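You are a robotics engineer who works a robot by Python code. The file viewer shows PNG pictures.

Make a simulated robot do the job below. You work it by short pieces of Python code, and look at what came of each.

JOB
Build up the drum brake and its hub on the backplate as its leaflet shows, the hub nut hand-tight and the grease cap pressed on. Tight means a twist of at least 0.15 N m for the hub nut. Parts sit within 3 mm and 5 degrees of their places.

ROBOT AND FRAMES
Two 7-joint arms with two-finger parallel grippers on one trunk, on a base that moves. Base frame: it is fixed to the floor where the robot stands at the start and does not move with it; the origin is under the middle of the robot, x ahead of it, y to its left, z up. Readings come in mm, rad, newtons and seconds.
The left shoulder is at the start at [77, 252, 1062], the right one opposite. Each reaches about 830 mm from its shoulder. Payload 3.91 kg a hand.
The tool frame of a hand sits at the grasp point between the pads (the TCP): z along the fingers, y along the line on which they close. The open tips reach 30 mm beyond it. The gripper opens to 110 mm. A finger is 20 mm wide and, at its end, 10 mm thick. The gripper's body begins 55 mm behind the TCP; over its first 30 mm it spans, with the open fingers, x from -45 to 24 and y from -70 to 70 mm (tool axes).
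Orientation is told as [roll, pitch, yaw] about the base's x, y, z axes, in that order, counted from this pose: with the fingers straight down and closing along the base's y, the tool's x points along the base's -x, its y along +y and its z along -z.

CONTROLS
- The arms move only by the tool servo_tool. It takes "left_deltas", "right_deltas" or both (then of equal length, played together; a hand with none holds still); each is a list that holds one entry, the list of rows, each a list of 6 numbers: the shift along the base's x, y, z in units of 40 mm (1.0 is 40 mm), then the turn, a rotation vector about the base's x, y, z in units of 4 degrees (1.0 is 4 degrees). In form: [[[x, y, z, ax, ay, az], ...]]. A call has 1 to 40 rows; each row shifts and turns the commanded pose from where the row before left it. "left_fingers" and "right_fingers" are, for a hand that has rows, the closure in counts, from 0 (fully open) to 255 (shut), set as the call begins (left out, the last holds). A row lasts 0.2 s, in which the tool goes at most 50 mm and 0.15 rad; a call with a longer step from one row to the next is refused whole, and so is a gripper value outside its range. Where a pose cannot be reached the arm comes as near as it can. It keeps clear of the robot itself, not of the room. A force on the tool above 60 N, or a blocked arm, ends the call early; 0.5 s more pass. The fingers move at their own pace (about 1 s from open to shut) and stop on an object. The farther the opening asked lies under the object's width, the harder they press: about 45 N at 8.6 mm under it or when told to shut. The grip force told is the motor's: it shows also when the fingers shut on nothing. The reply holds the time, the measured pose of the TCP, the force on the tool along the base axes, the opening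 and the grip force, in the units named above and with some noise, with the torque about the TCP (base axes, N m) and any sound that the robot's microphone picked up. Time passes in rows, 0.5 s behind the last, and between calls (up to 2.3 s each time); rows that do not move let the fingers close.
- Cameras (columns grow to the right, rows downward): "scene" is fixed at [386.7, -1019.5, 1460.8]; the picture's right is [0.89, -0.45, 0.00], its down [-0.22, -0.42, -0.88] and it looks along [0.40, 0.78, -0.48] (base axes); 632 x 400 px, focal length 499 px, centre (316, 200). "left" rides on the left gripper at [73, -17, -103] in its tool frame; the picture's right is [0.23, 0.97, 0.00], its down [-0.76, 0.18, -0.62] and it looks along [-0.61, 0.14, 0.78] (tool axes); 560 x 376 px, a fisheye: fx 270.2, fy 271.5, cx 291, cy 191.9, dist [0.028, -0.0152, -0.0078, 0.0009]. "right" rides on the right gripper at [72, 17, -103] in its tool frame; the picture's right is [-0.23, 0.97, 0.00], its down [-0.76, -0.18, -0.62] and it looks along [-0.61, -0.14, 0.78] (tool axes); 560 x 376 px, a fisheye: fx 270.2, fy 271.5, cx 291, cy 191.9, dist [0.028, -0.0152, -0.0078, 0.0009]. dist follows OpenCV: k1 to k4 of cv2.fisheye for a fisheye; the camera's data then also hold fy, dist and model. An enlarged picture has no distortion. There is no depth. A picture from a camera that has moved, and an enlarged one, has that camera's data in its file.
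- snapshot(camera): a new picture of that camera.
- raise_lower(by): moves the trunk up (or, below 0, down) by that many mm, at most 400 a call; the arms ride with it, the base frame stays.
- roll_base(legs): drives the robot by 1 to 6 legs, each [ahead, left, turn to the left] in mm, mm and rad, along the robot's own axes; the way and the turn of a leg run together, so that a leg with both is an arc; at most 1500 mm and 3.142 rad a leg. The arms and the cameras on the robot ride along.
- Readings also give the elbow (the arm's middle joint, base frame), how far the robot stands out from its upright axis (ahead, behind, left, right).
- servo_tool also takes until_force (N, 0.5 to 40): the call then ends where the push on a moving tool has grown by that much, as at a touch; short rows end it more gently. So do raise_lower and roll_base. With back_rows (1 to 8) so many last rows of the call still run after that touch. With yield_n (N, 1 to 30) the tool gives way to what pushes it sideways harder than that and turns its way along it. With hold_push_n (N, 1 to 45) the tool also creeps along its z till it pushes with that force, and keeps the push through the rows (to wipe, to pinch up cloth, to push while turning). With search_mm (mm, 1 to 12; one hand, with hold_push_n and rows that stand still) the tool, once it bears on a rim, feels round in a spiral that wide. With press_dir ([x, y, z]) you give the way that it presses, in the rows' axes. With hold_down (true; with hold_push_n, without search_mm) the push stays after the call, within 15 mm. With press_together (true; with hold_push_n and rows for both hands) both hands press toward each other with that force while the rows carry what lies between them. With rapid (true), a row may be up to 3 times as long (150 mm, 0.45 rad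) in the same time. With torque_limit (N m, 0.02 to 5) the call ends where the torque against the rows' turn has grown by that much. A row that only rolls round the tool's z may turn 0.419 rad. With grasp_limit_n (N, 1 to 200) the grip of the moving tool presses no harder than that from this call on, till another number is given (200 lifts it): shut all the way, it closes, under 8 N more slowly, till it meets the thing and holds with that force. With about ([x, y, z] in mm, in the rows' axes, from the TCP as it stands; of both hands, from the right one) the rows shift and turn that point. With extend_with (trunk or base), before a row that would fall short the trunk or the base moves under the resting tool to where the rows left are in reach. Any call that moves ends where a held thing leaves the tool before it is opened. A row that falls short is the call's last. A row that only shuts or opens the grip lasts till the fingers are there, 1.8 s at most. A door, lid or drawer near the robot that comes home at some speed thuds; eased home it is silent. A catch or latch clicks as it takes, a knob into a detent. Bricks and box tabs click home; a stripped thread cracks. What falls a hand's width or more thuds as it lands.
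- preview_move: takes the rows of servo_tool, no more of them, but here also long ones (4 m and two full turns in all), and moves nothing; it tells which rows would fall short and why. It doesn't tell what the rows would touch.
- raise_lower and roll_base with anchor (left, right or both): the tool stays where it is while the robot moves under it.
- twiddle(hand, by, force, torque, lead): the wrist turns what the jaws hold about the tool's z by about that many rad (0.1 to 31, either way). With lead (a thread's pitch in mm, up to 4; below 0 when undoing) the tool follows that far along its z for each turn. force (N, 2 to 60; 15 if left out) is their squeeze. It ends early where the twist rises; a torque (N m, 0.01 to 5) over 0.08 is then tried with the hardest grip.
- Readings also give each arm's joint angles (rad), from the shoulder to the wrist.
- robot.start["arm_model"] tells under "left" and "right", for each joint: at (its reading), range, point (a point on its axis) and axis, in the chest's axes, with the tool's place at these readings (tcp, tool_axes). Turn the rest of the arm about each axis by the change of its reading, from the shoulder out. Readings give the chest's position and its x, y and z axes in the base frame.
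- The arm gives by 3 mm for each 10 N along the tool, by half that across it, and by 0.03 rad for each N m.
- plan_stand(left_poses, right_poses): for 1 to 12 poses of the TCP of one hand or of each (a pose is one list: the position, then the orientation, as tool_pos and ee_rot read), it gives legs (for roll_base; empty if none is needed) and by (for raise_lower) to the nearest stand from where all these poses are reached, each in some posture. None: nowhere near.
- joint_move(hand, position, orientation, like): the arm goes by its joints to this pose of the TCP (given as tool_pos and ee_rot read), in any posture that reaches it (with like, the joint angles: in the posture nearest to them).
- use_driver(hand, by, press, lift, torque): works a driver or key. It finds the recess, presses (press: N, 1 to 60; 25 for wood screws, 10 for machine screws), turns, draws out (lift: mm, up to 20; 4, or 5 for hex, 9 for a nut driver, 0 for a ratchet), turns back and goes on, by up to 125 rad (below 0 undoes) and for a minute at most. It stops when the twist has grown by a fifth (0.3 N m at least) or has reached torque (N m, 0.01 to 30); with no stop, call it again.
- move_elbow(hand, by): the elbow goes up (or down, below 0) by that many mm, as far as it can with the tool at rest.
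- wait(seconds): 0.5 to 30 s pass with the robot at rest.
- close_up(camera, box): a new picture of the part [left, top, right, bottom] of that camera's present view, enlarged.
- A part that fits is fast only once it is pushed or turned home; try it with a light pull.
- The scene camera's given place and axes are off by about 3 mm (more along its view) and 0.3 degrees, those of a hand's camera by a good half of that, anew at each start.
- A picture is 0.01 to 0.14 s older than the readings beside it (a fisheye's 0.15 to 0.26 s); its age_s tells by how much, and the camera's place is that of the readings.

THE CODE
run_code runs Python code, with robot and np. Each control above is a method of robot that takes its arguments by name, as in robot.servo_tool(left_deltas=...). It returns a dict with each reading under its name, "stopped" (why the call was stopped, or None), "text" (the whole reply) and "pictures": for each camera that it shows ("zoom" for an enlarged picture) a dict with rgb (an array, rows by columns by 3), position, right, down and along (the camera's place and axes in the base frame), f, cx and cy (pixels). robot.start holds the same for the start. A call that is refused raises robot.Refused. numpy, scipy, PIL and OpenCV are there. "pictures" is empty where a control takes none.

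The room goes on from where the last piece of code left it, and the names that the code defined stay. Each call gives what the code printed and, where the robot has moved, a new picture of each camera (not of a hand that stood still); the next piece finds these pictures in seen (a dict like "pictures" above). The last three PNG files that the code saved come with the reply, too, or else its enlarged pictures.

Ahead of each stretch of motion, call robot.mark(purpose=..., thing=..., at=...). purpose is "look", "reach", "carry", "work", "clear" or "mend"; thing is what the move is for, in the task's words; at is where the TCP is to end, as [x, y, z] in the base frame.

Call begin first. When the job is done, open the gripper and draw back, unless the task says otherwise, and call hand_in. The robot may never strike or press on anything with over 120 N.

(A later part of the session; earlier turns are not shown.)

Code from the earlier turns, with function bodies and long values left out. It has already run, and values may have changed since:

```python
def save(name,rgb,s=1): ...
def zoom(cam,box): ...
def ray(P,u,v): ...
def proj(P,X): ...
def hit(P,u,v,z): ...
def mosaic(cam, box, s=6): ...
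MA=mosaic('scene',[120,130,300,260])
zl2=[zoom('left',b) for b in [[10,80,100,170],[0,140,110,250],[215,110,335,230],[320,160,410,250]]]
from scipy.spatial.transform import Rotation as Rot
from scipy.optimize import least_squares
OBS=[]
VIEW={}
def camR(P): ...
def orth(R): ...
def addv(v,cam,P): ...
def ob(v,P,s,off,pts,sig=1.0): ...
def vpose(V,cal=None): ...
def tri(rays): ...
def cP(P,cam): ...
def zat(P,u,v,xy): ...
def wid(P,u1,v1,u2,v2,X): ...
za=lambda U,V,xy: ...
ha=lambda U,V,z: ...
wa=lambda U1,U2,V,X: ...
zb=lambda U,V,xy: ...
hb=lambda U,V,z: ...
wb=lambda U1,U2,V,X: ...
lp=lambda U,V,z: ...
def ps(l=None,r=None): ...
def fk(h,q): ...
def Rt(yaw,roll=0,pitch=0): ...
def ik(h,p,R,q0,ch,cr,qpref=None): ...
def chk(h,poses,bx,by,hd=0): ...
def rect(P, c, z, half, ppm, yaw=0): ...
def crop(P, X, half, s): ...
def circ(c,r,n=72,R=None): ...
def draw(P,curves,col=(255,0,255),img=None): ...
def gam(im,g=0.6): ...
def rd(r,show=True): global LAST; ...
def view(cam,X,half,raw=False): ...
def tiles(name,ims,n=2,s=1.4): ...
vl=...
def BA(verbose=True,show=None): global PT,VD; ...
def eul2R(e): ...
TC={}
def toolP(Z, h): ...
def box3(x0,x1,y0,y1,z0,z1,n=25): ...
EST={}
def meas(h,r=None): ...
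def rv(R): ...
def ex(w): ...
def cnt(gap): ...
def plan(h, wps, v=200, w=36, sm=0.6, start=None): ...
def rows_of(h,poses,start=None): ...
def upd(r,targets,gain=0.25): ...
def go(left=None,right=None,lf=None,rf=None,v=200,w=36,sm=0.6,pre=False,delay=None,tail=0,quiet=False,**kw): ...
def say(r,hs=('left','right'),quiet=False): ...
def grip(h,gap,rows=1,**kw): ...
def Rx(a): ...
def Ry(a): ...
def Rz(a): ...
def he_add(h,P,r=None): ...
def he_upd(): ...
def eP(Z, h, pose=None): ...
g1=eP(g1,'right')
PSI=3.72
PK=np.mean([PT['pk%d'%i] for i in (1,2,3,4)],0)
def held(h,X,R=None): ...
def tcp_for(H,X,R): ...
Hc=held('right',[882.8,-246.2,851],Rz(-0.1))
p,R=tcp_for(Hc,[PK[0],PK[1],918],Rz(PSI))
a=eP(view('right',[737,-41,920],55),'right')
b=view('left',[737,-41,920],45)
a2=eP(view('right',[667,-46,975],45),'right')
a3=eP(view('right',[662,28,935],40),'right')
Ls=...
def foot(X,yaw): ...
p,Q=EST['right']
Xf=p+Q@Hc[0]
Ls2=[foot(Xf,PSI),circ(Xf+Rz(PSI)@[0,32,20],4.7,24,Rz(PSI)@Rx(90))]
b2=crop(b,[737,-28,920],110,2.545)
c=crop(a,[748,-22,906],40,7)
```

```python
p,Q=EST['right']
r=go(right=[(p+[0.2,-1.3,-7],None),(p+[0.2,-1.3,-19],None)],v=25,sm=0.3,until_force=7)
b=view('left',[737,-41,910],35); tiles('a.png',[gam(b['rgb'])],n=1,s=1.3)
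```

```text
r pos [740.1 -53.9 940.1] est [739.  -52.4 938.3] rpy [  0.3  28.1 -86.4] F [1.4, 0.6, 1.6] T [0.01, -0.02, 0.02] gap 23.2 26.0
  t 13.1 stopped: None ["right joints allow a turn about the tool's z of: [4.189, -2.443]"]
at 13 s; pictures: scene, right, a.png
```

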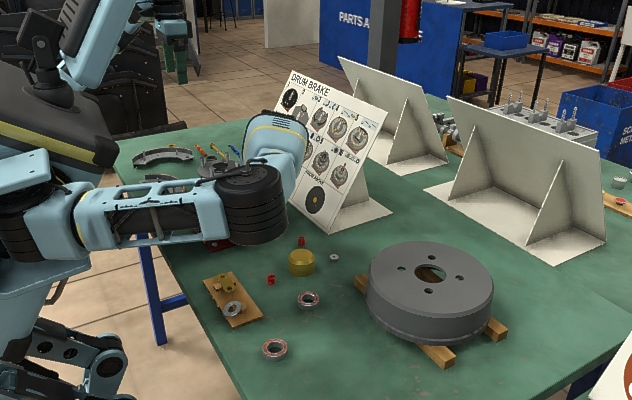

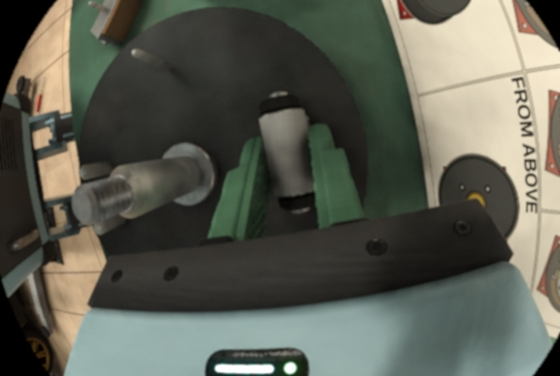

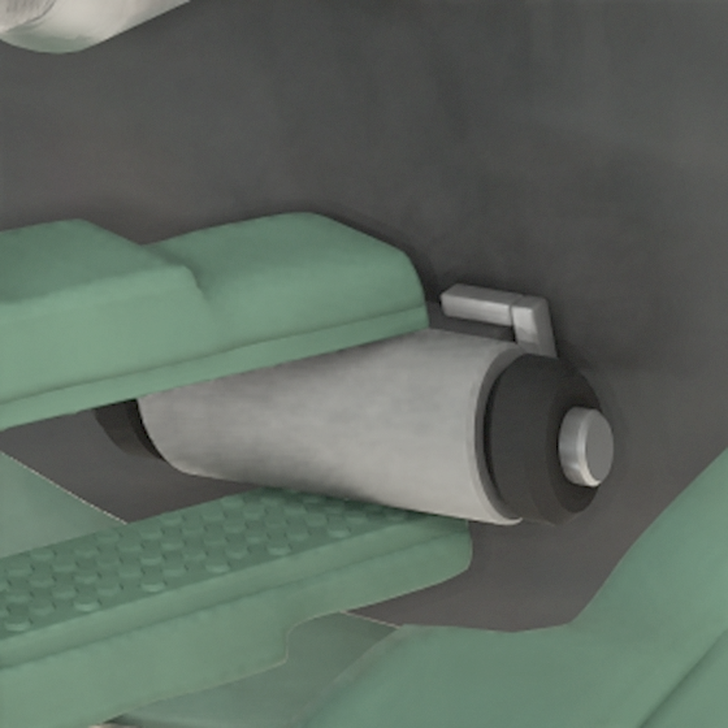

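```python
def vP(Z,v):
    Z=Z.get('raw',Z); Q=cP(Z,VIEW[v]['cam'])
    if v in VD:
        e=VD[v]; Q['position']=Q['position']+e[:3]; R=ex(e[3:]*1e-3)@camR(Q); Q['right'],Q['down'],Q['along']=R.T
    return Q
C0=np.r_[(PT['holdL']+PT['holdR'])[:2]/2*0.5+PT['spin'][:2]*0.5,902.]
def bp(u,v,z=0): return C0+Rz(PSI)@[u,v,z]
def tobp(X): return Rz(-PSI)@(np.array(X)-C0)
print(C0,{n:tobp(PT[n]).round(1).tolist() for n in ['ancL','ancR','holdL','holdR','spin']})
def ang(a,b): return np.degrees(np.arctan2(b[1]-a[1],b[0]-a[0]))
SH={}
for s,side in (('A','L'),('B','R')):
    a=ang(PT[s+'anc'],PT[s+'hold'])-ang(PT['anc'+side],PT['hold'+side])
    m=(PT[s+'anc']+PT[s+'hold'])/2; mt=(PT['anc'+side]+PT['hold'+side])/2
    c=m+Rz(a)@(C0-mt); c[2]=851; SH[s]=(c,a+PSI)
    print(s,c,a+PSI)
    for n in ['anc','hold','long','short','ia','it','oa']:
        q=Rz(-a-PSI)@(PT[s+n]-c); print('  ',n,q,'r',np.hypot(*q[:2]).round(1),'ang',np.degrees(np.arctan2(q[1],q[0])).round(1))
PA=vP(zl2[2],'L0');PB=vP(vl[2],'L1');SA=cP(MA,'scene')
def shoec(s): 
    c=SH[s][0]; return [circ(c+[0,0,17.8],56,180),circ(c+[0,0,32],93,240),circ(c+[0,0,32],100,240)]
tiles('a.png',[draw(PA,shoec('A')),draw(PB,shoec('B')),draw(crop(SA,[560,170,870],175,1.6),shoec('A'))],n=3,s=1.1)
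```

```text
[667.16 -46.21 902.  ] {'ancL': [-71.9, 20.2, 29.6], 'ancR': [-71.8, -19.7, 29.5], 'holdL': [0.3, 74.3, 40.5], 'holdR': [0.2, -74.0, 40.9], 'spin': [-0.3, -0.1, 93.4]}
A [509.65 160.58 851.  ] -80.62194852167195
   anc [-71.83  20.26  18.46] r 74.6 ang 164.2
   hold [ 0.26 74.28 17.84] r 74.3 ang 89.8
   long [42.06 57.73 46.72] r 71.4 ang 53.9
   short [-49.63  50.54  31.9 ] r 70.8 ang 134.5
   ia [-56.74   7.61  17.49] r 57.2 ang 172.4
   it [48.21 30.31 17.22] r 56.9 ang 32.2
   oa [-91.03  11.98  18.07] r 91.8 ang 172.5
B [591.74 329.46 851.  ] 182.77718121829665
   anc [-71.78 -19.71  17.87] r 74.4 ang -164.6
   hold [  0.21 -74.02  17.82] r 74.0 ang -89.8
   long [ 42.28 -58.59  46.12] r 72.3 ang -54.2
   short [-49.76 -49.45  32.09] r 70.2 ang -135.2
   ia [-56.66  -6.91  17.29] r 57.1 ang -173.0
   it [ 47.84 -30.65  17.07] r 56.8 ang -32.6
   oa [-91.33 -11.5   17.91] r 92.1 ang -172.8
at 13 s; pictures: a.png
```

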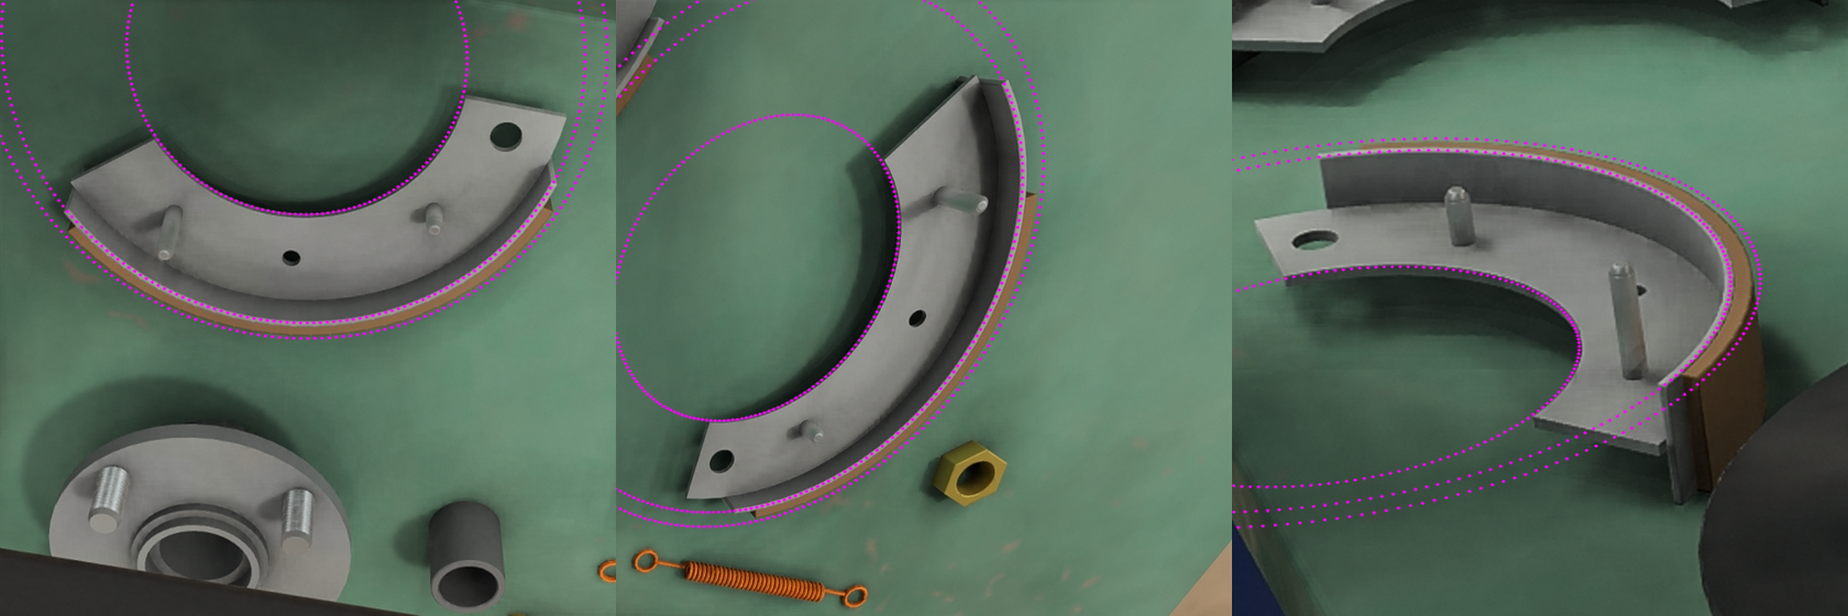

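```python
def shoe_grasp(s,phi,z,flip=False,c=None,yaw=None):
    c=SH[s][0] if c is None else c; yaw=SH[s][1] if yaw is None else yaw
    a=yaw+phi; p=np.array(c)+Rz(a)@[77.4,0,z]
    return p,Rt(a-90+(180 if flip else 0))
pA,RA=shoe_grasp('A',100,36); print(pA)
robot.mark(purpose='clear',thing='wheel cylinder',at=[600,-290,1120])
grip('right',40)
p,Q=EST['right']
wr=[(p+[0,-12,60],None,130),([600,-290,1120],Rt(0))]
wl=[(pA+[0,0,52],RA)]
go(left=wl,right=wr,pre=True)
robot.mark(purpose='reach',thing='left brake shoe',at=list(pA))
r=go(left=wl,right=wr,lf=64); print(r['left_joint angles'],r['right_elbow'])
a=view('left',SH['A'][0]+[60,20,18],85);he_add('left',a['raw']);a=eP(a,'left')
b=view('right',bp(30,0,20),70);he_add('right',b['raw']); c=view('scene',bp(0,0,30),75)
def shoe_model(c,yaw,sg):
    L=[circ([-71.85,20*sg,17.8],5.9,30),circ([0.25,74.15*sg,17.8],3.2,20),circ([42.1,58.2*sg,46.5],1.7,12),circ([-49.7,50*sg,32],1.7,12),np.array([[-56.7,7.2*sg,17.8],[48,30.5*sg,17.8],[-91.2,11.7*sg,17.8]])]
    return [np.array(c)+x@Rz(yaw).T for x in L]
tiles('a.png',[draw(a,shoe_model(*SH['A'],1)),b],s=1.4); save('b.png',gam(c['rgb']),1.5)
```

```text
[582.66 186.26 887.  ]
r pos [739.6 -53.  937.4] est [739.2 -52.5 938.1] rpy [  0.1  28.  -86.3] F [0.7, 0.6, 0.3] T [0.0, 0.0, -0.01] gap 40.2 0.1
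  t 13.6 stopped: None ["right joints allow a turn about the tool's z of: [4.189, -2.443]"]
18 rows every row is in reach
l pos [582.5 185.6 940. ] est [582.6 186.1 939.2] rpy [ -0.1   0.1 -70.6] F [0.1, -0.1, -0.3] T [0.01, -0.03, -0.02] gap 64.0 0.1
r pos [ 600.4 -291.2 1119.8] est [ 600.1 -290.3 1120. ] rpy [0.1 0.  0.1] F [0.8, -0.7, 0.9] T [0.0, 0.06, -0.02] gap 40.2 0.0
  t 17.7 stopped: None ["left joints allow a turn about the tool's z of: [3.316, -2.793]", "right joints allow a turn about the tool's z of: [5.061, -0.873]"]
[2.225, 0.871, -1.435, 2.375, 1.768, -1.672, 0.283] [466.9, -524.5, 1161.5]
at 18 s; pictures: scene, right, left, a.png, b.png
```

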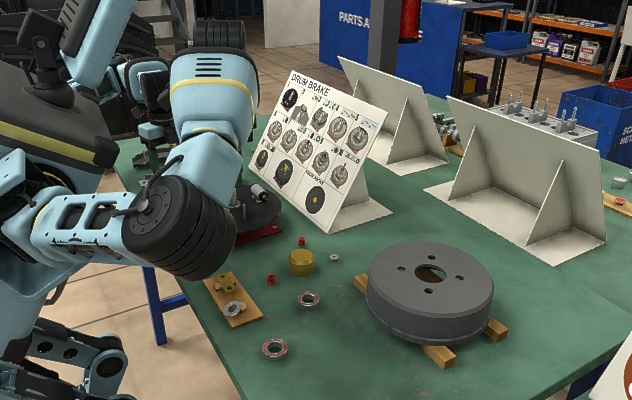

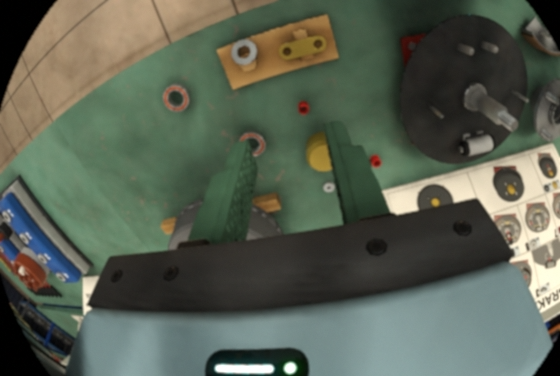

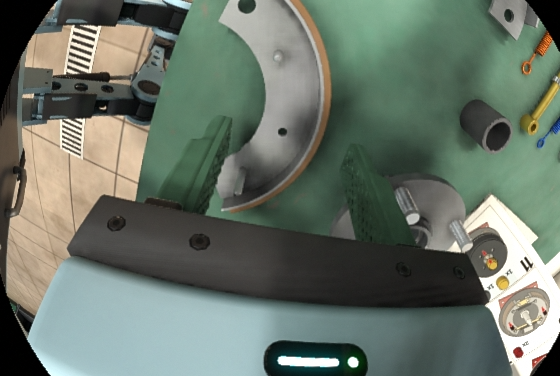

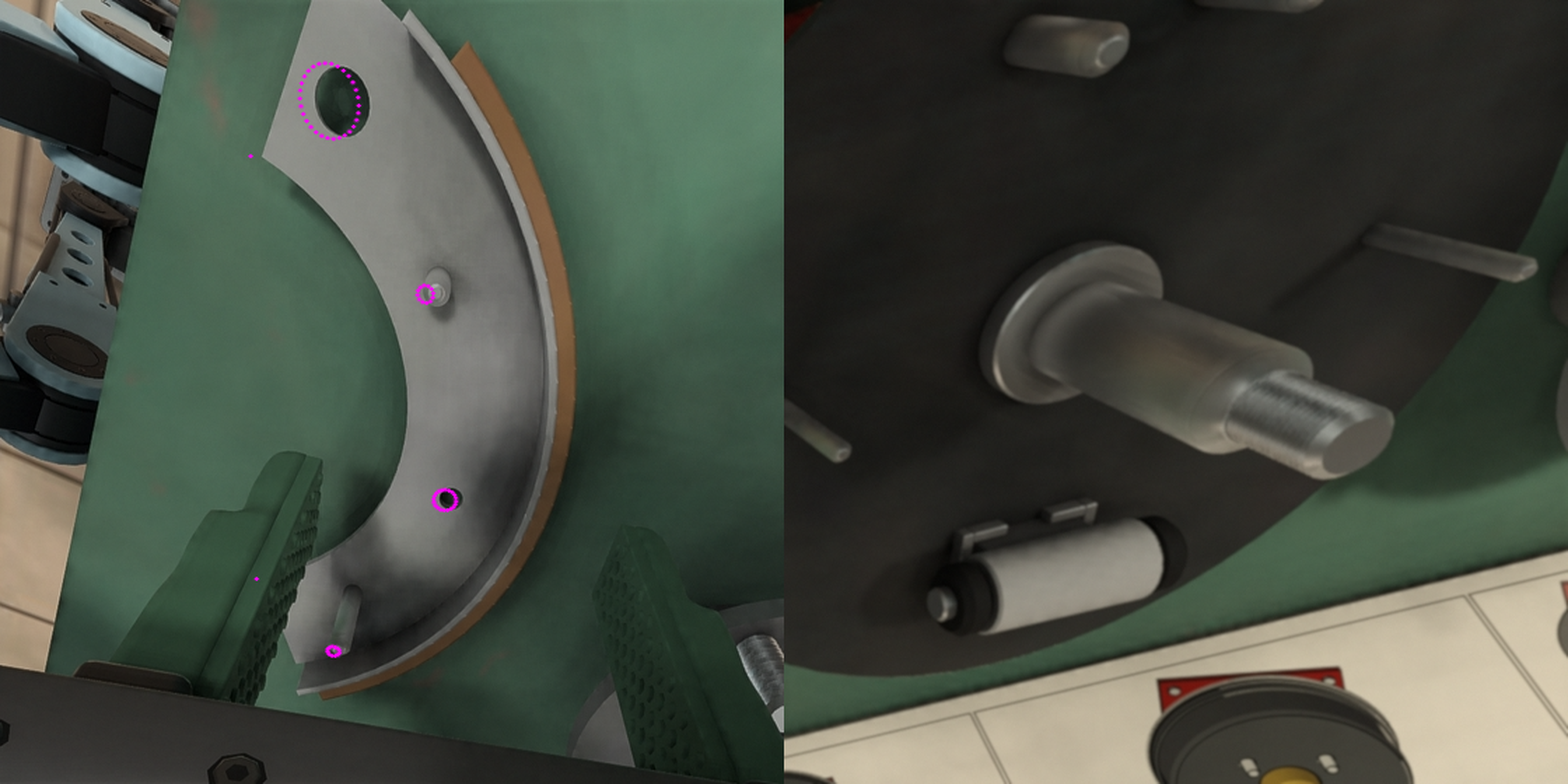

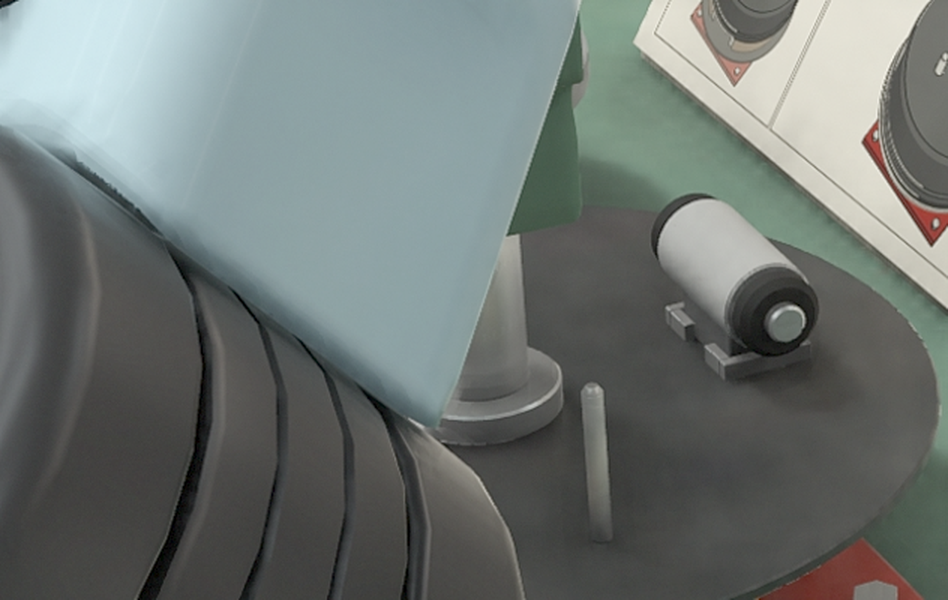

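```python
he_upd()
a2=eP(view('left',[735,305,870],70),'left'); a3=eP(view('left',[700,170,925],55),'left')
b2=eP(view('right',[600,-330,865],130),'right'); b3=eP(view('right',bp(-20,0,40),95),'right')
LM=lambda ns:[np.array([PT[n] for n in ns])]
allLM=LM(PT.keys())
tiles('a.png',[draw(x,allLM) for x in (a2,a3,b2,b3)],s=1.4)
```

```text
at 18 s; pictures: a.png
```

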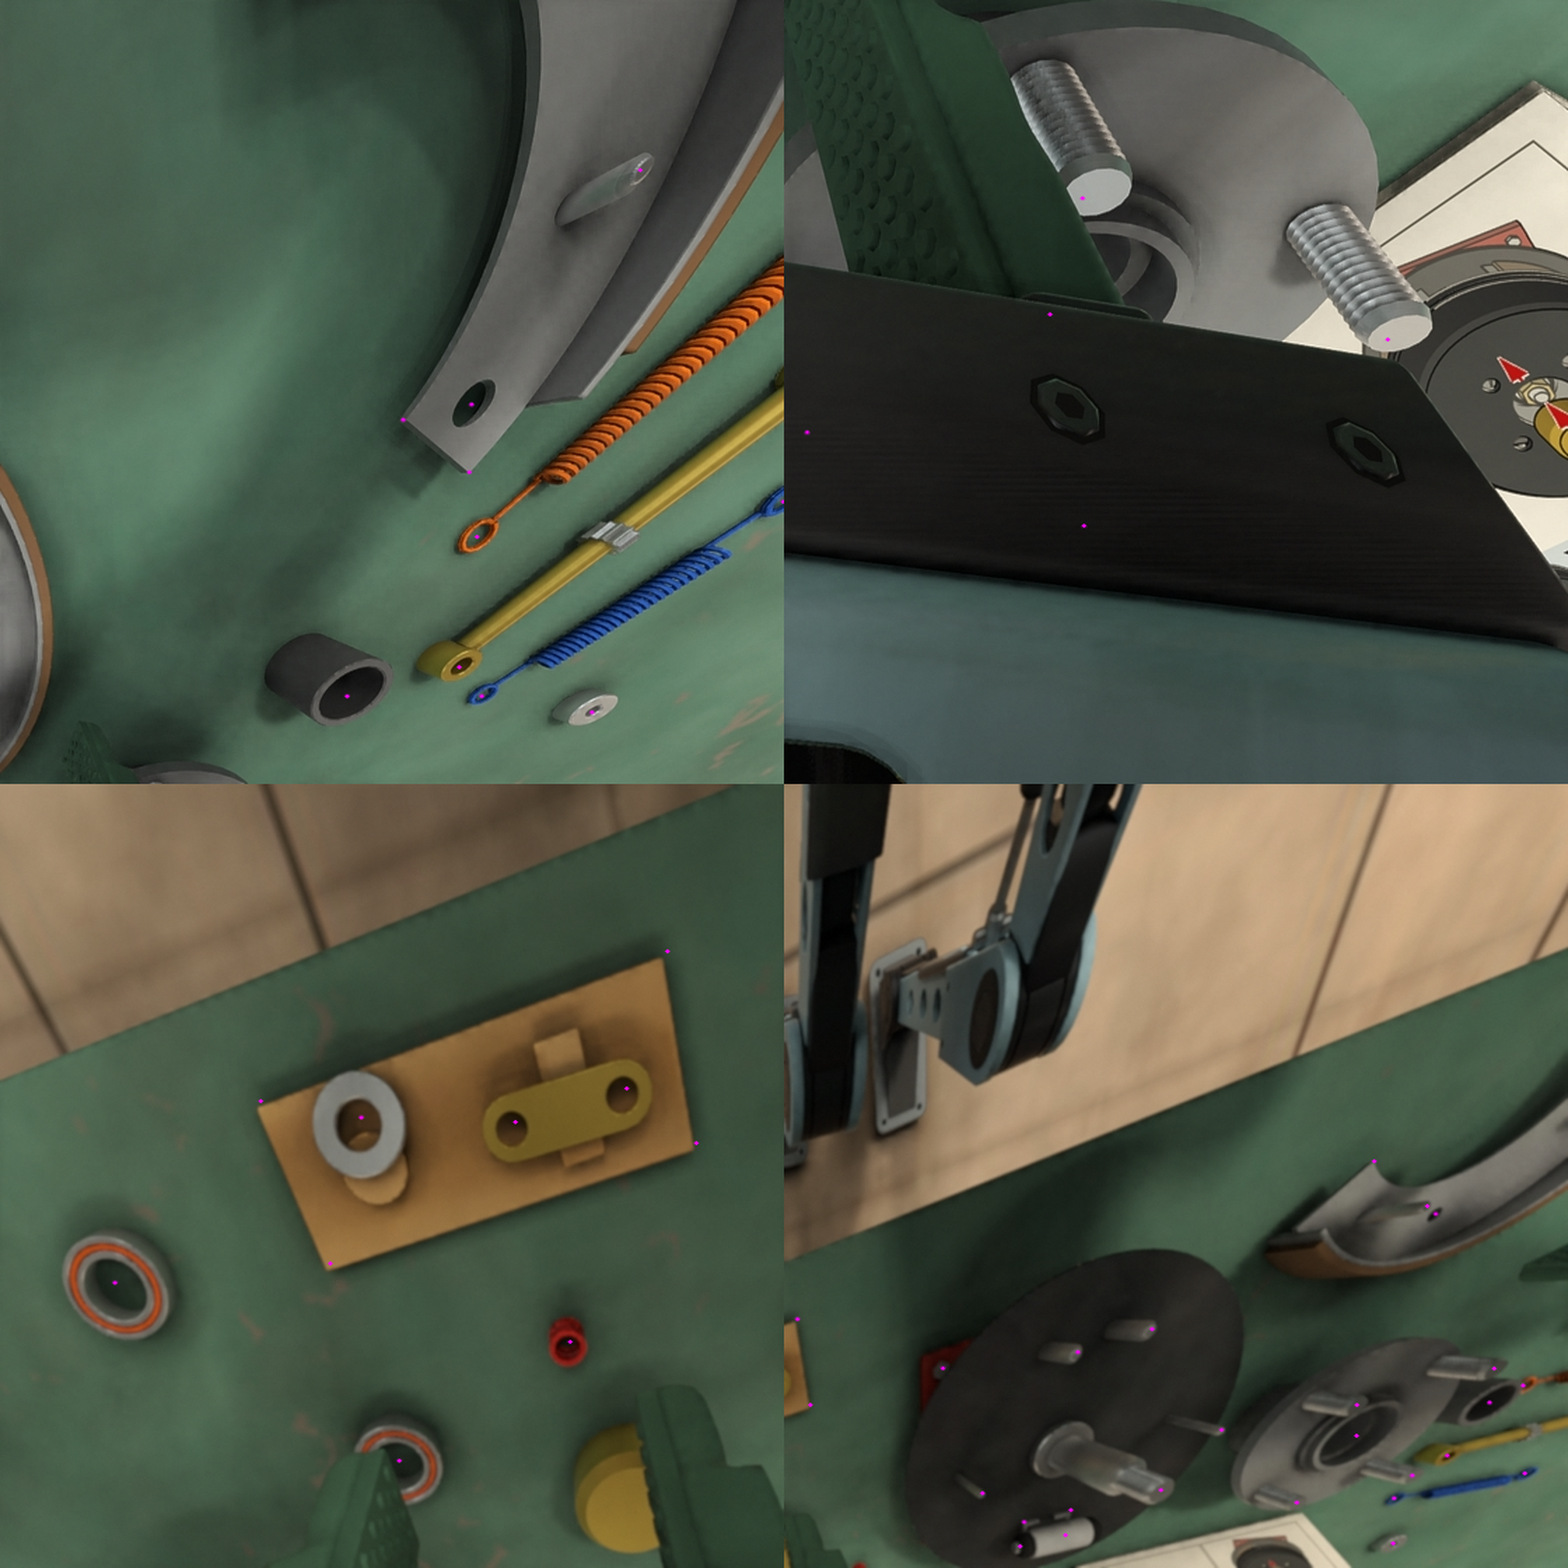

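```python
def addve(v,h,pose=None):
    p,R=pose or EST[h]; VIEW[v]=dict(cam=h,p=p+R@TC[h][0],R=R@TC[h][1])
addve('L2','left');addve('R2','right')
ob('L2',a,1.4,(0,0),dict(Aanc=(343,101),Aia=(263,156),Ashort=(438,293),Ahold=(451,499),Along=(339,650)),1.5)
ob('L2',a2,1.4,(0,0),dict(Bshort=(643,169),Banc=(475,403),Bia=(406,418),Boa=(472,471),or1=(478,535),eye1=(461,665),bl1=(484,693),spacer=(352,691),cupL=(595,710)),1.5)
ob('L2',a3,1.4,(784,0),dict(st1=(1099,192),st4=(1399,333)),1.5)
ob('R2',b,1.4,(784,0),dict(ancR=(1112,52),holdR=(842,453),holdL=(1530,267),spin=(1357,446)),1.5)
ob('R2',b2,1.4,(0,784),dict(brF=(115,1287),washer=(358,1124),lk1=(512,1129),lk2=(623,1095),bd1=(258,1107),bd2=(663,957),bd3=(693,1149),bd4=(328,1270),spr1=(567,1349)))
OBS=[o for o in OBS if not (o[1]=='hub' and o[0] in('S','R1')) and not (o[1]=='bd2' and o[0]=='L0')]
BA()
C0=np.r_[(PT['holdL']+PT['holdR'])[:2]/2*0.5+PT['spin'][:2]*0.5,PT['spin'][2]-93.4]; PSI=(ang(PT['holdR'],PT['holdL'])-90)*0.7+0.3*(ang((PT['ancL']+PT['ancR'])/2,C0)); print(C0,PSI)
```

```text
rms 0.5274937092316059
{'scene': array([-1.54,  0.44, -3.63, -2.16,  3.47, -9.2 ]), 'left': array([-0.5 ,  1.52,  2.28,  0.95,  2.21, -1.27]), 'right': array([ 0.12,  0.42,  1.2 ,  1.68, -3.01,  0.44])}
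{'L0': array([-0.3 , -0.12,  0.36,  0.09, -0.14,  0.  ]), 'R0': array([ 0.22, -0.49,  0.24, -0.14, -0.15,  0.2 ]), 'L1': array([ 0.59,  0.4 , -0.61, -0.3 , -0.03,  0.62]), 'R1': array([ 0.37, -0.11,  0.41, -0.16, -0.33,  0.54]), 'L2': array([-0.22, -0.21,  0.18,  0.38, -0.14, -0.32]), 'R2': array([-0.47,  0.69, -0.99,  0.19,  0.87, -1.7 ])}
Aanc 519.6,234.8,867.3; Ahold 584.5,172.0,867.2; Aia 509.4,217.6,866.6; Ait 548.9,117.6,866.4; Along 575.0,128.1,896.1; Aoa 508.2,252.3,867.1; Ashort 553.1,217.7,880.9; Banc 664.4,352.7,866.7; Bhold 589.8,403.7,866.6; Bia 649.9,339.2,866.1; Bit 544.2,358.0,865.9; Blong 548.4,386.3,895.0; Boa 684.4,345.4,866.7; Bshort 641.0,381.5,880.9; ancL 595.7,-31.3,930.1; ancR 598.4,-71.3,930.0; bd1 555.0,-380.0,857.7; bd2 545.5,-230.3,857.6; bd3 604.7,-227.0,858.0; bd4 614.5,-376.0,858.1; bl1 816.5,320.0,851.0; bl2 814.6,418.8,851.6; bolt1 601.5,-123.9,862.7; brF 600.4,-461.3,863.7; brN 703.1,-375.2,863.3; cupL 868.9,346.1,858.0; cupR 813.2,-274.4,859.2; dc 887.5,-484.6,932.7; dh1 850.1,-451.3,932.8; dh2 854.5,-522.0,933.0; dh3 925.4,-517.5,932.8; dh4 920.9,-446.6,932.8; eye1 771.0,315.2,863.3; eye2 762.0,432.6,862.4; holdL 664.2,27.5,941.0; holdR 673.9,-120.9,941.5; lk1 580.8,-290.6,870.7; lk2 579.7,-250.4,870.4; nut 645.1,475.4,862.0; or1 725.1,347.4,851.1; or2 717.9,463.2,851.5; pk1 750.2,-22.6,904.3; pk2 725.8,-25.0,904.4; pk3 728.1,-61.6,904.7; pk4 752.6,-60.0,905.0; spacer 714.8,274.2,886.6; spin 668.6,-46.8,994.3; spr1 665.2,-287.4,866.2; spr2 777.6,-191.2,865.8; st1 669.1,193.0,927.2; st2 674.1,122.8,927.1; st3 744.8,127.4,926.9; st4 739.8,197.7,927.0; washer 567.4,-344.3,866.8
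[668.84 -46.77 900.85] 3.6903044209322333
at 18 s; pictures: none, as the robot has not moved
```

```python
T=toolP(a['raw'],'left')
print([hit(T,u/1.4,v/1.4,30) for u,v in [(322,458),(621,526),(594,597)]])
def fit2(model,obs):
    m=np.array(model)[:,:2];o=np.array(obs)[:,:2];mc=m.mean(0);oc=o.mean(0);A_=m-mc;B_=o-oc
    th=np.arctan2((A_[:,0]*B_[:,1]-A_[:,1]*B_[:,0]).sum(),(A_*B_).sum());R=Rz(np.degrees(th))[:2,:2]
    t=oc-R@mc; print('  fit res',np.round(o-(m@R.T+t),1).tolist()); return t,np.degrees(th)
SM=lambda sg:dict(anc=[-71.85,20*sg,17.0],hold=[0.25,74.2*sg,17.0],long=[42.1,58.2*sg,46],short=[-49.7,50*sg,31],ia=[-56.7,7.2*sg,17],it=[48,30.5*sg,17],oa=[-91.2,11.7*sg,17])
def shoe_fit(P,pts,sg,z0,s=1.4,off=(0,0)):
    M=SM(sg); t,th=fit2([M[n] for n in pts],[hit(P,(u-off[0])/s,(v-off[1])/s,z0+M[n][2]) for n,(u,v) in pts.items()]); return np.r_[t,z0],th
ZT=850.0
a=eP(a,'left')
cA,yA=shoe_fit(a,dict(anc=(343,101),ia=(263,156),short=(438,293),hold=(451,499),long=(339,650)),1,ZT); print(cA,yA)
pA,RA=shoe_grasp('A',100,36,c=cA,yaw=yA); print(pA)
go(left=[(pA,RA)],v=110,sm=0.4)
grip('left',0,grasp_limit_n=40)
g=eP(view('left',cA+[55,25,18],75),'left'); tiles('a.png',[draw(g,shoe_model(cA-[0,0,0.8],yA,1))],n=1)
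```

```text
[array([  9.38, -34.37,  30.  ]), array([ 8.76, 31.98, 30.  ]), array([-10.73,  32.66,  30.  ])]
  fit res [[-0.1, 0.1], [-0.1, -0.2], [0.3, 0.3], [-0.2, 0.0], [0.0, -0.2]]
[511.27 160.89 850.  ] -81.2154534428558
[584.55 185.81 886.  ]
l pos [584.5 185.3 885.1] est [584.5 185.7 885.8] rpy [ -0.1   0.1 -71.2] F [-0.2, -0.1, -0.4] T [0.0, -0.03, -0.01] gap 64.0 0.1
  t 19.2 stopped: None ["left joints allow a turn about the tool's z of: [3.142, -2.618]"]
l pos [584.4 185.4 885.1] est [584.5 185.6 885.6] rpy [ -0.2   0.1 -71.2] F [-0.8, -0.7, 0.3] T [0.07, 0.04, -0.04] gap 41.4 38.0
  t 20.1 stopped: None ["left joints allow a turn about the tool's z of: [3.142, -2.618]"]
at 20 s; pictures: scene, left, a.png
```

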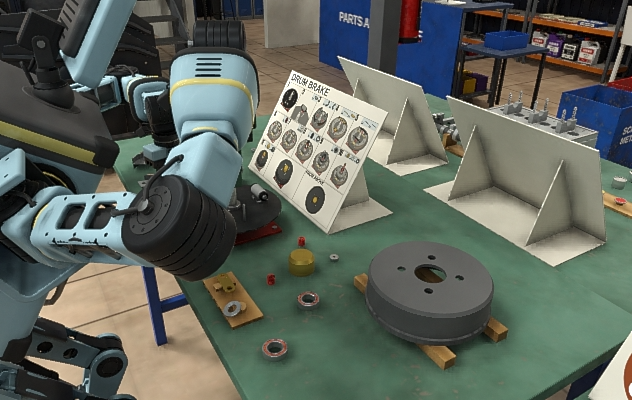

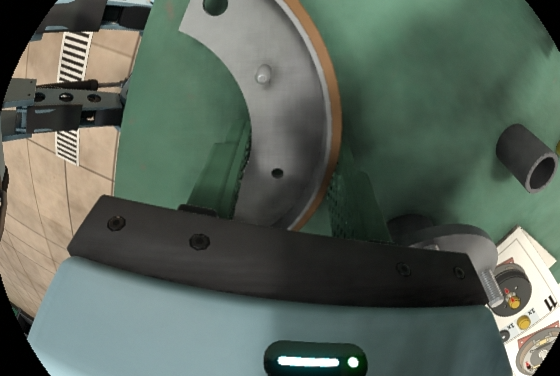

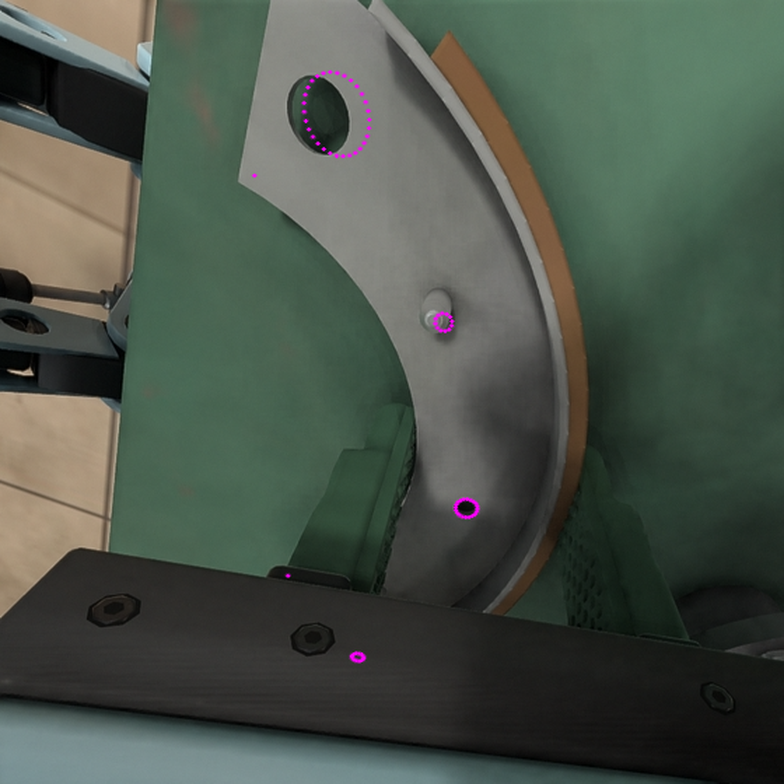

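```python
cA,yA=shoe_fit(g,dict(anc=(318,115),ia=(238,181),short=(430,319),hold=(466,507)),1,ZT); print(cA,yA)
HA=held('left',cA,Rz(yA))
p,R=tcp_for(HA,bp(0,0,31),Rz(PSI)); print(p)
p0,R0_=EST['left']
robot.mark(purpose='carry',thing='left brake shoe',at=list(p-[0,0,31]))
go(left=[(p0+[0,0,70],None,160),(p0*0.6+p*0.4+[0,0,72],ex(0.45*rv(R@R0_.T))@R0_),(p+[0,0,26],R),(p,R,80)])
a=eP(view('left',bp(-35,45,45),62),'left'); a2=eP(view('left',bp(-20,-20,50),75),'left'); b=eP(view('right',bp(-35,45,40),52),'right')
def pins(): return [circ(PT['ancL'],2.7,16),circ(PT['ancR'],2.7,16),circ(PT['holdL'],1.5,10),circ(PT['holdR'],1.5,10),circ(PT['spin'],6.3,30),circ(bp(0,0,6),20,60)]
def cur(h,H):
    p,Q=EST[h]; R=Q@H[1]; return p+Q@H[0],np.degrees(np.arctan2(R[1,0],R[0,0]))
c,y=cur('left',HA)
tiles('a.png',[draw(x,shoe_model(c-[0,0,0.8],y,1),(0,255,255),draw(x,pins(),img=gam(x['rgb'],0.8))) for x in (a,a2,b)])
```

```text
fit res [[0.1, 0.4], [-0.1, -0.1], [-0.2, -0.1], [0.3, -0.1]]
[511.07 158.51 850.  ] -79.01172122390317
[651.29  29.51 967.46]
l pos [652.9  29.9 967.9] est [651.7  29.6 967.6] rpy [-0.1  0.  11.2] F [-0.7, 0.0, -2.8] T [0.01, 0.04, 0.03] gap 41.4 37.1
  t 24.2 stopped: None ["left joints allow a turn about the tool's z of: [4.712, -1.571]"]
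at 24 s; pictures: scene, left, a.png
```

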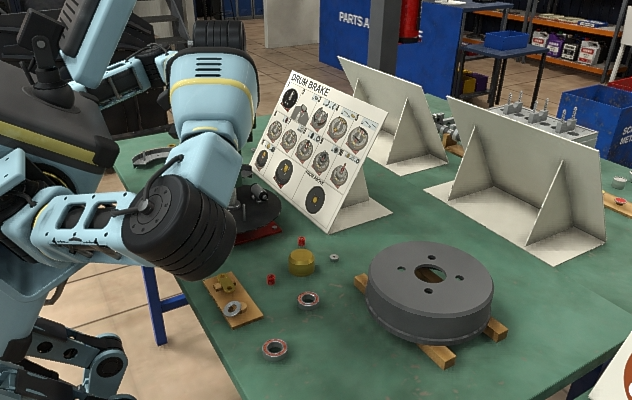

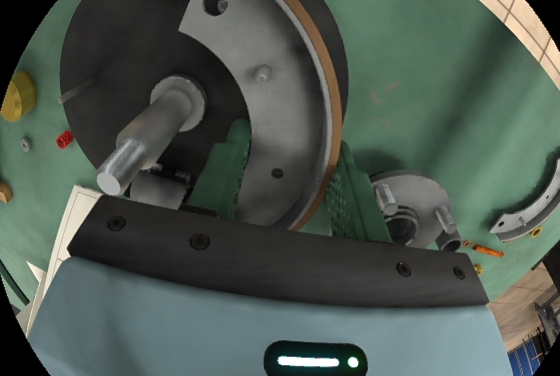

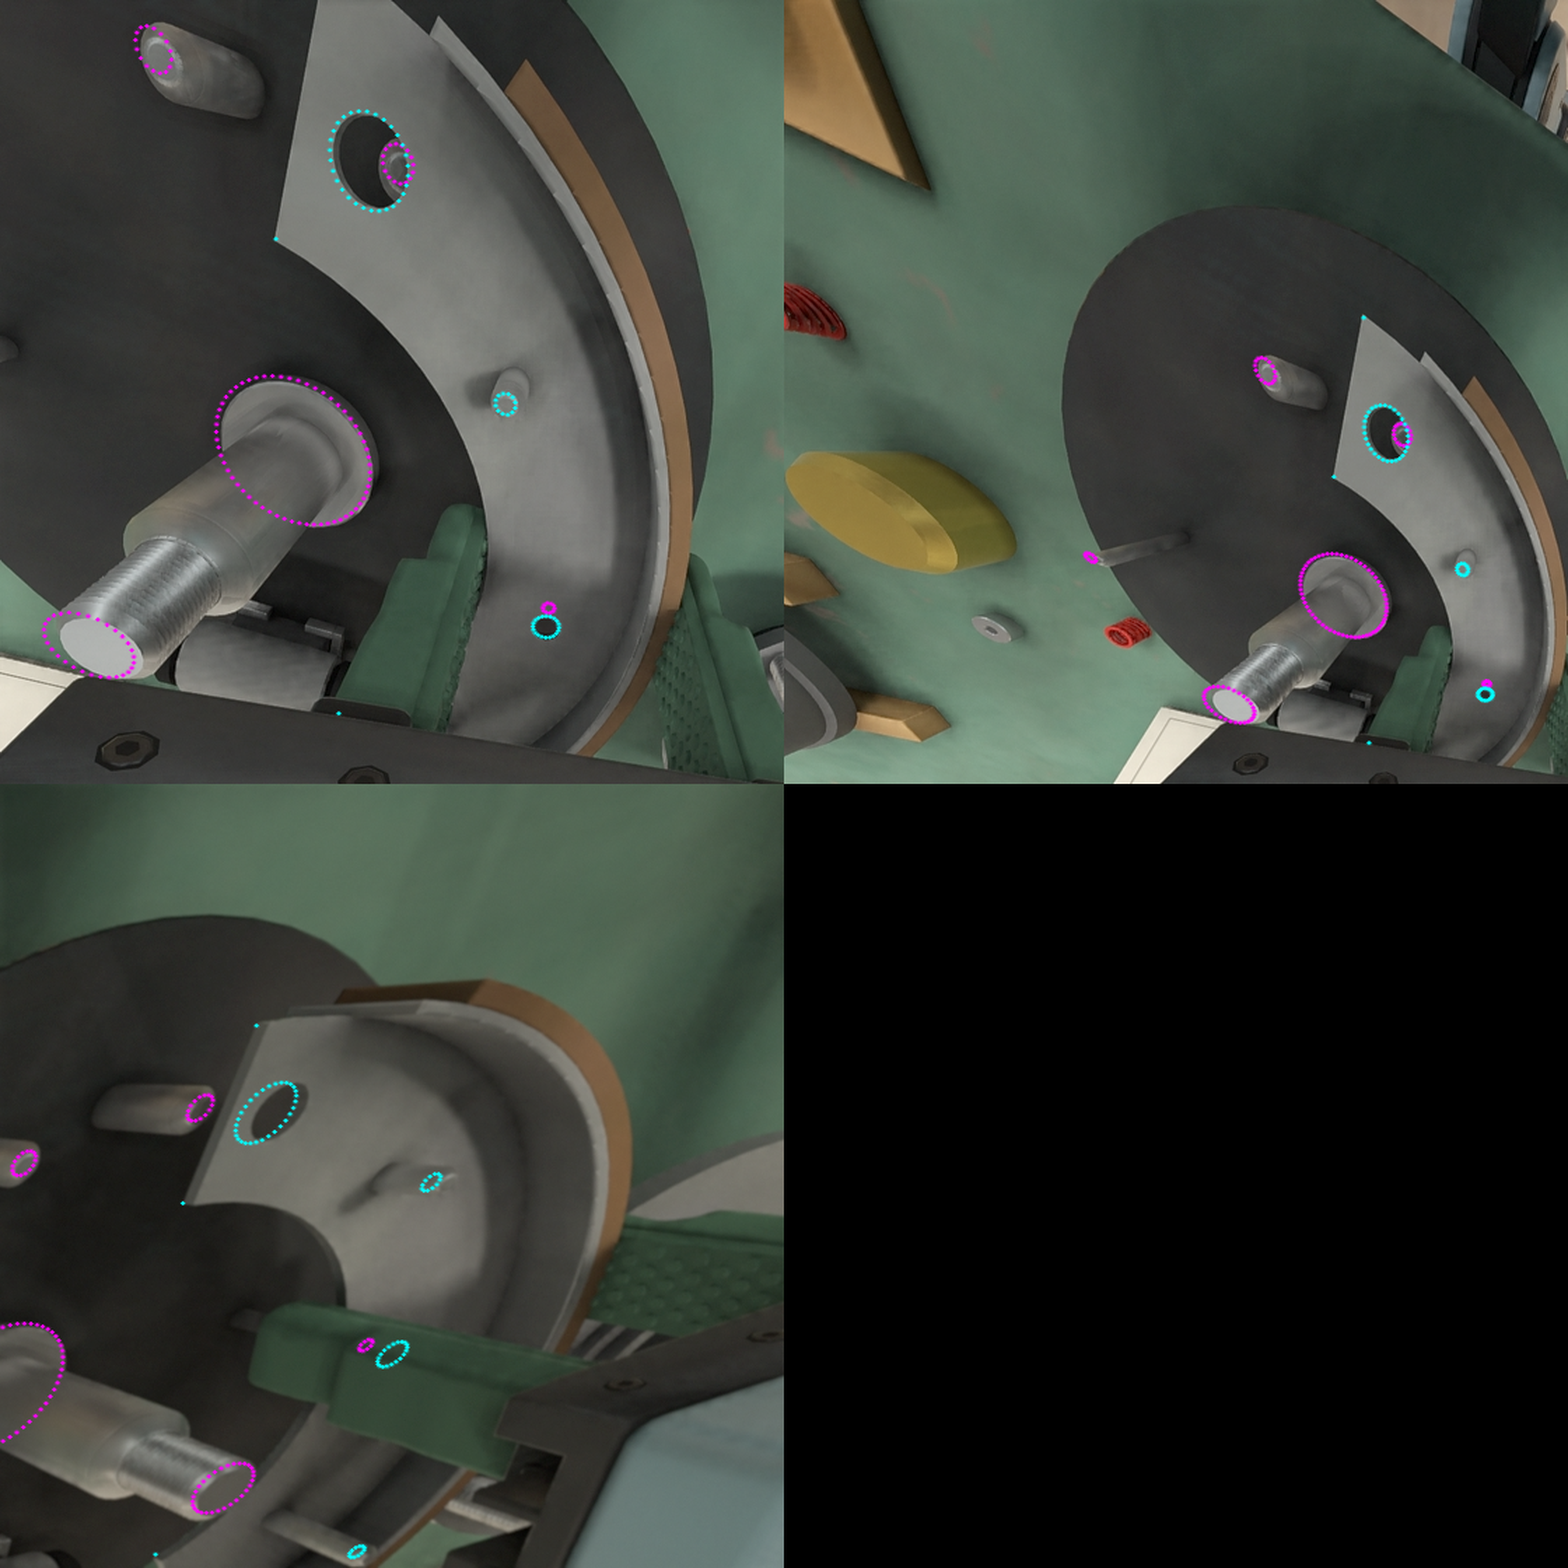

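```python
def rays(P,s,off,pts):
    return [(n,np.array([((u-off[0])/s-P['cx'])/P['f'],((v-off[1])/s-P['cy'])/P['f']]),1.0/P['f']) for n,(u,v) in pts.items()]
def solve(views,model=None,X0=None,R0=None,sp=(1.5,0.003),sm=(3,3,2,0.015,0.015,0.05),verbose=True):
    # views: list of (P, rays); names in PT are landmarks, names in model belong to the part
    nv=len(views)
    def un(x):
        cams=[(P['position']+x[6*i:6*i+3],ex(x[6*i+3:6*i+6]*1e-3)@orth(camR(P))) for i,(P,_) in enumerate(views)]
        return cams,(np.array(X0)+x[-6:-3],ex(x[-3:]*1e-3)@R0) if model else None
    def f(x):
        cams,m=un(x); r=[]
        for (p,R),(_,rs) in zip(cams,views):
            for n,dd,s in rs:
                X=m[0]+m[1]@np.array(model[n]) if model and n in model else PT[n]
                c=R.T@(X-p); sg=np.hypot(s*1.2,0.2/c[2]); r+=list((c[:2]/c[2]-dd)/sg)
        for i in range(nv): r+=list(x[6*i:6*i+3]/sp[0])+list(x[6*i+3:6*i+6]*1e-3/sp[1])
        r+=list(x[-6:]/(np.array(sm)*[1,1,1,1e3,1e3,1e3]))
        return np.array(r)
    s=least_squares(f,np.zeros(6*nv+6),loss='soft_l1'); cams,m=un(s.x)
    r=f(s.x)[:-6*nv-6].reshape(-1,2); ns=[n for _,rs in views for n,_,_ in rs]
    if verbose:
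        print(' rms %.2f'%np.sqrt((r**2).mean()),[(n,e.round(1).tolist()) for n,e in zip(ns,r) if np.hypot(*e)>2],'cam corr',s.x[:6*nv].round(1))
        if model:
            sd=np.sqrt(np.diag(np.linalg.inv(s.jac.T@s.jac)))[-6:]
            print(' part at',m[0],'bp',tobp(m[0]),'rpy',Rot.from_matrix(m[1]).as_euler('xyz',degrees=True),'sd',sd.round(1))
    out=[]
    for (p,R),(P,_) in zip(cams,views):
        Q=dict(P);Q['position']=p;Q['right'],Q['down'],Q['along']=R.T;out.append(Q)
    return out,m
ra=rays(a,1.4,(0,0),dict(ancR=(159,54),spin=(98,648),ancL=(398,166),anc=(369,161),ia=(277,239),short=(506,404),hold=(546,627)))+rays(a2,1.4,(784,0),dict(holdR=(1103,561),spr2=(1121,634),cupR=(992,629)))
rb=rays(b,1.4,(0,784),dict(ancL=(201,1109),ancR=(25,1164),spin=(224,1490),anc=(276,1109),ia=(196,1202),oa=(268,1020),short=(449,1177),long=(369,1551)))
Ps,m=solve([(a,ra),(b,rb)],SM(1),c,Rz(y))
for n,t in (('anc','ancL'),('hold','holdL')): print(n,m[0]+m[1]@SM(1)[n]-PT[t])
```

```text
rms 0.96 [('holdR', [-3.2, -1.1]), ('short', [-2.2, 0.8])] cam corr [-1.2  0.3  1.1 -2.3 -5.3 -3.6 -0.2  0.1 -0.3 -0.2  0.3 -1.1]
 part at [668.21 -46.37 933.84] bp [-0.61  0.45 32.98] rpy [0.13 0.16 3.72] sd [ 0.3  0.5  0.7 11.3  8.4  5.8]
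anc [-0.48  0.21 20.99]
hold [-0.55  0.12  9.98]
at 24 s; pictures: none, as the robot has not moved
```

```python
p,Q=EST['left']
r=go(left=[(p+[0.5,-0.15,-4],None),(p+[0.5,-0.15,-36],None)],v=25,sm=0.3,until_force=7)
print(p[2]-r['left_tool_pos'][2])
a=eP(view('left',bp(-35,45,20),62),'left'); b=eP(view('right',bp(-35,45,20),52),'right');tiles('a.png',[gam(a['rgb']),gam(b['rgb'])],s=1.0)
```

```text
! left off target by [-0.09  0.64  4.63] [ 0.   -0.03 -0.21]
l pos [652.1  30.1 936.2] est [652.1  30.1 936.2] rpy [-0.1  0.  11.2] F [0.5, 0.9, -1.5] T [0.04, 0.01, 0.04] gap 41.4 36.5
  t 26.6 stopped: stopped in row 9 (left hand): the force on the tool changed by as much as was asked; the commanded pose now lies on the row's line, as far along as the tool got ["left joints allow a turn about the tool's z of: [4.712, -1.222]", "stopped in row 9 (left hand): the force on the tool changed by as much as was asked; the commanded pose now lies on the row's line, as far along as the tool got"]
31.367803349735482
at 27 s; pictures: scene, left, a.png
```

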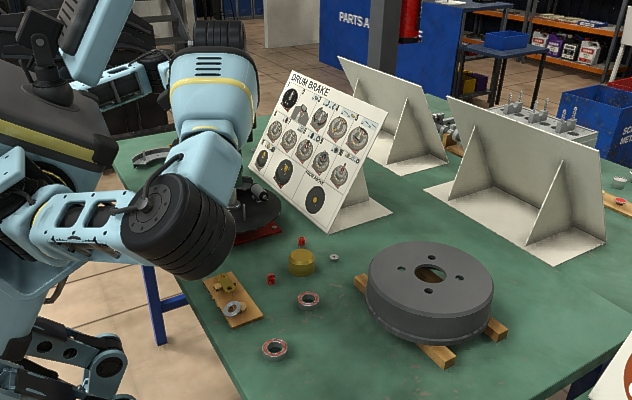

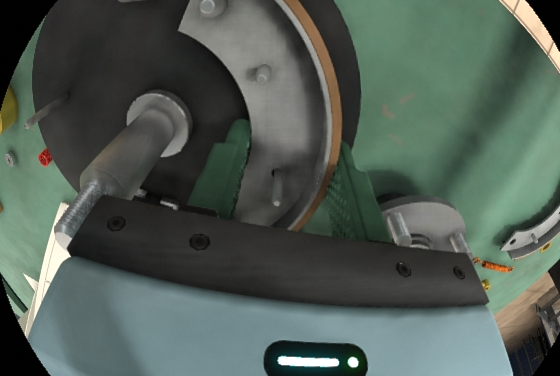

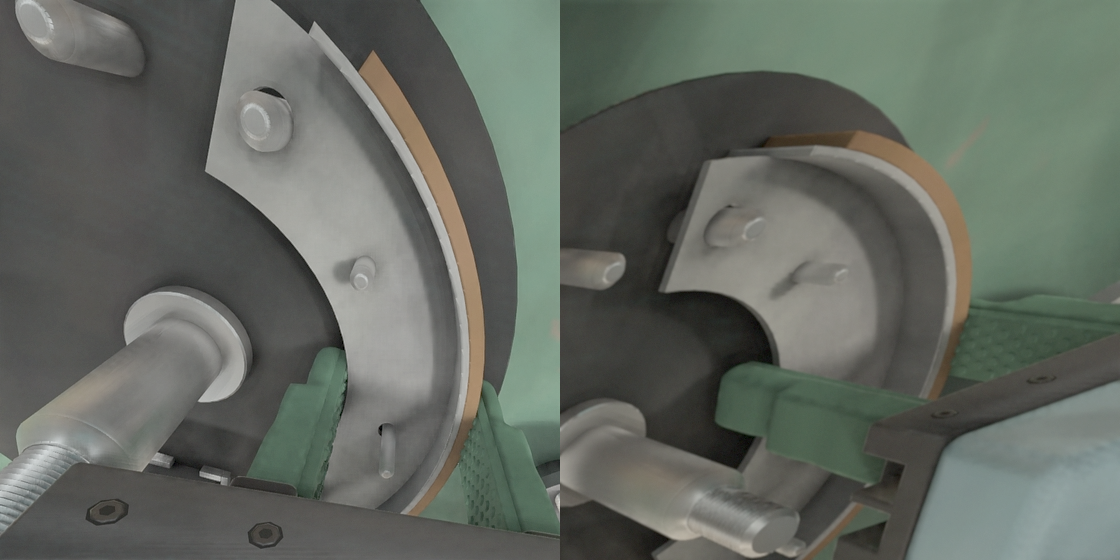

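```python
robot.mark(purpose='clear',thing='left brake shoe',at=list(EST['left'][0]+[0,0,60]))
grip('left',64)
cB,yB=fit2([SM(-1)[n] for n in SM(-1)],[PT['B'+n] for n in SM(-1)]); cB=np.r_[cB,ZT]; print(cB,yB)
pB,RB=shoe_grasp('B',-102,36,c=cB,yaw=yB)
p,Q=EST['left']
robot.mark(purpose='reach',thing='right brake shoe',at=list(pB))
go(left=[(p+[0,0,62],None,150),(pB+[0,-90,95],RB),(pB+[0,0,50],RB,160)])
a=view('left',cB+[10,70,18],85);he_add('left',a['raw']);a=eP(a,'left')
b=eP(view('right',bp(0,30,20),70),'right')
tiles('a.png',[draw(a,shoe_model(cB-[0,0,.8],yB,-1)),draw(b,shoe_model(bp(0,0,-0.8),PSI,1))],s=1.4)
```

```text
l pos [651.7  30.3 936.3] est [652.   30.2 936.2] rpy [-0.1  0.  11.2] F [0.1, 0.9, -0.1] T [0.02, -0.01, 0.0] gap 63.3 0.0
  t 27.2 stopped: None ["left joints allow a turn about the tool's z of: [4.712, -1.222]"]
  fit res [[0.1, -0.0], [-0.2, -0.0], [-0.4, 0.3], [0.1, -0.2], [0.1, -0.1], [-0.0, -0.0], [0.4, 0.1]]
[593.46 329.63 850.  ] -177.4933619111027
  ! left off target by [-1.02 -1.57 -3.8 ] [0.15 0.21 0.1 ]
l pos [605.2 404.4 932.2] est [605.2 404.4 932.2] rpy [ 0.1  0.2 -9.4] F [0.3, -0.4, -0.1] T [0.03, 0.0, 0.0] gap 63.3 0.1
  t 30.9 stopped: None ["left joints allow a turn about the tool's z of: [3.491, -2.443]"]
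at 31 s; pictures: scene, left, a.png
```

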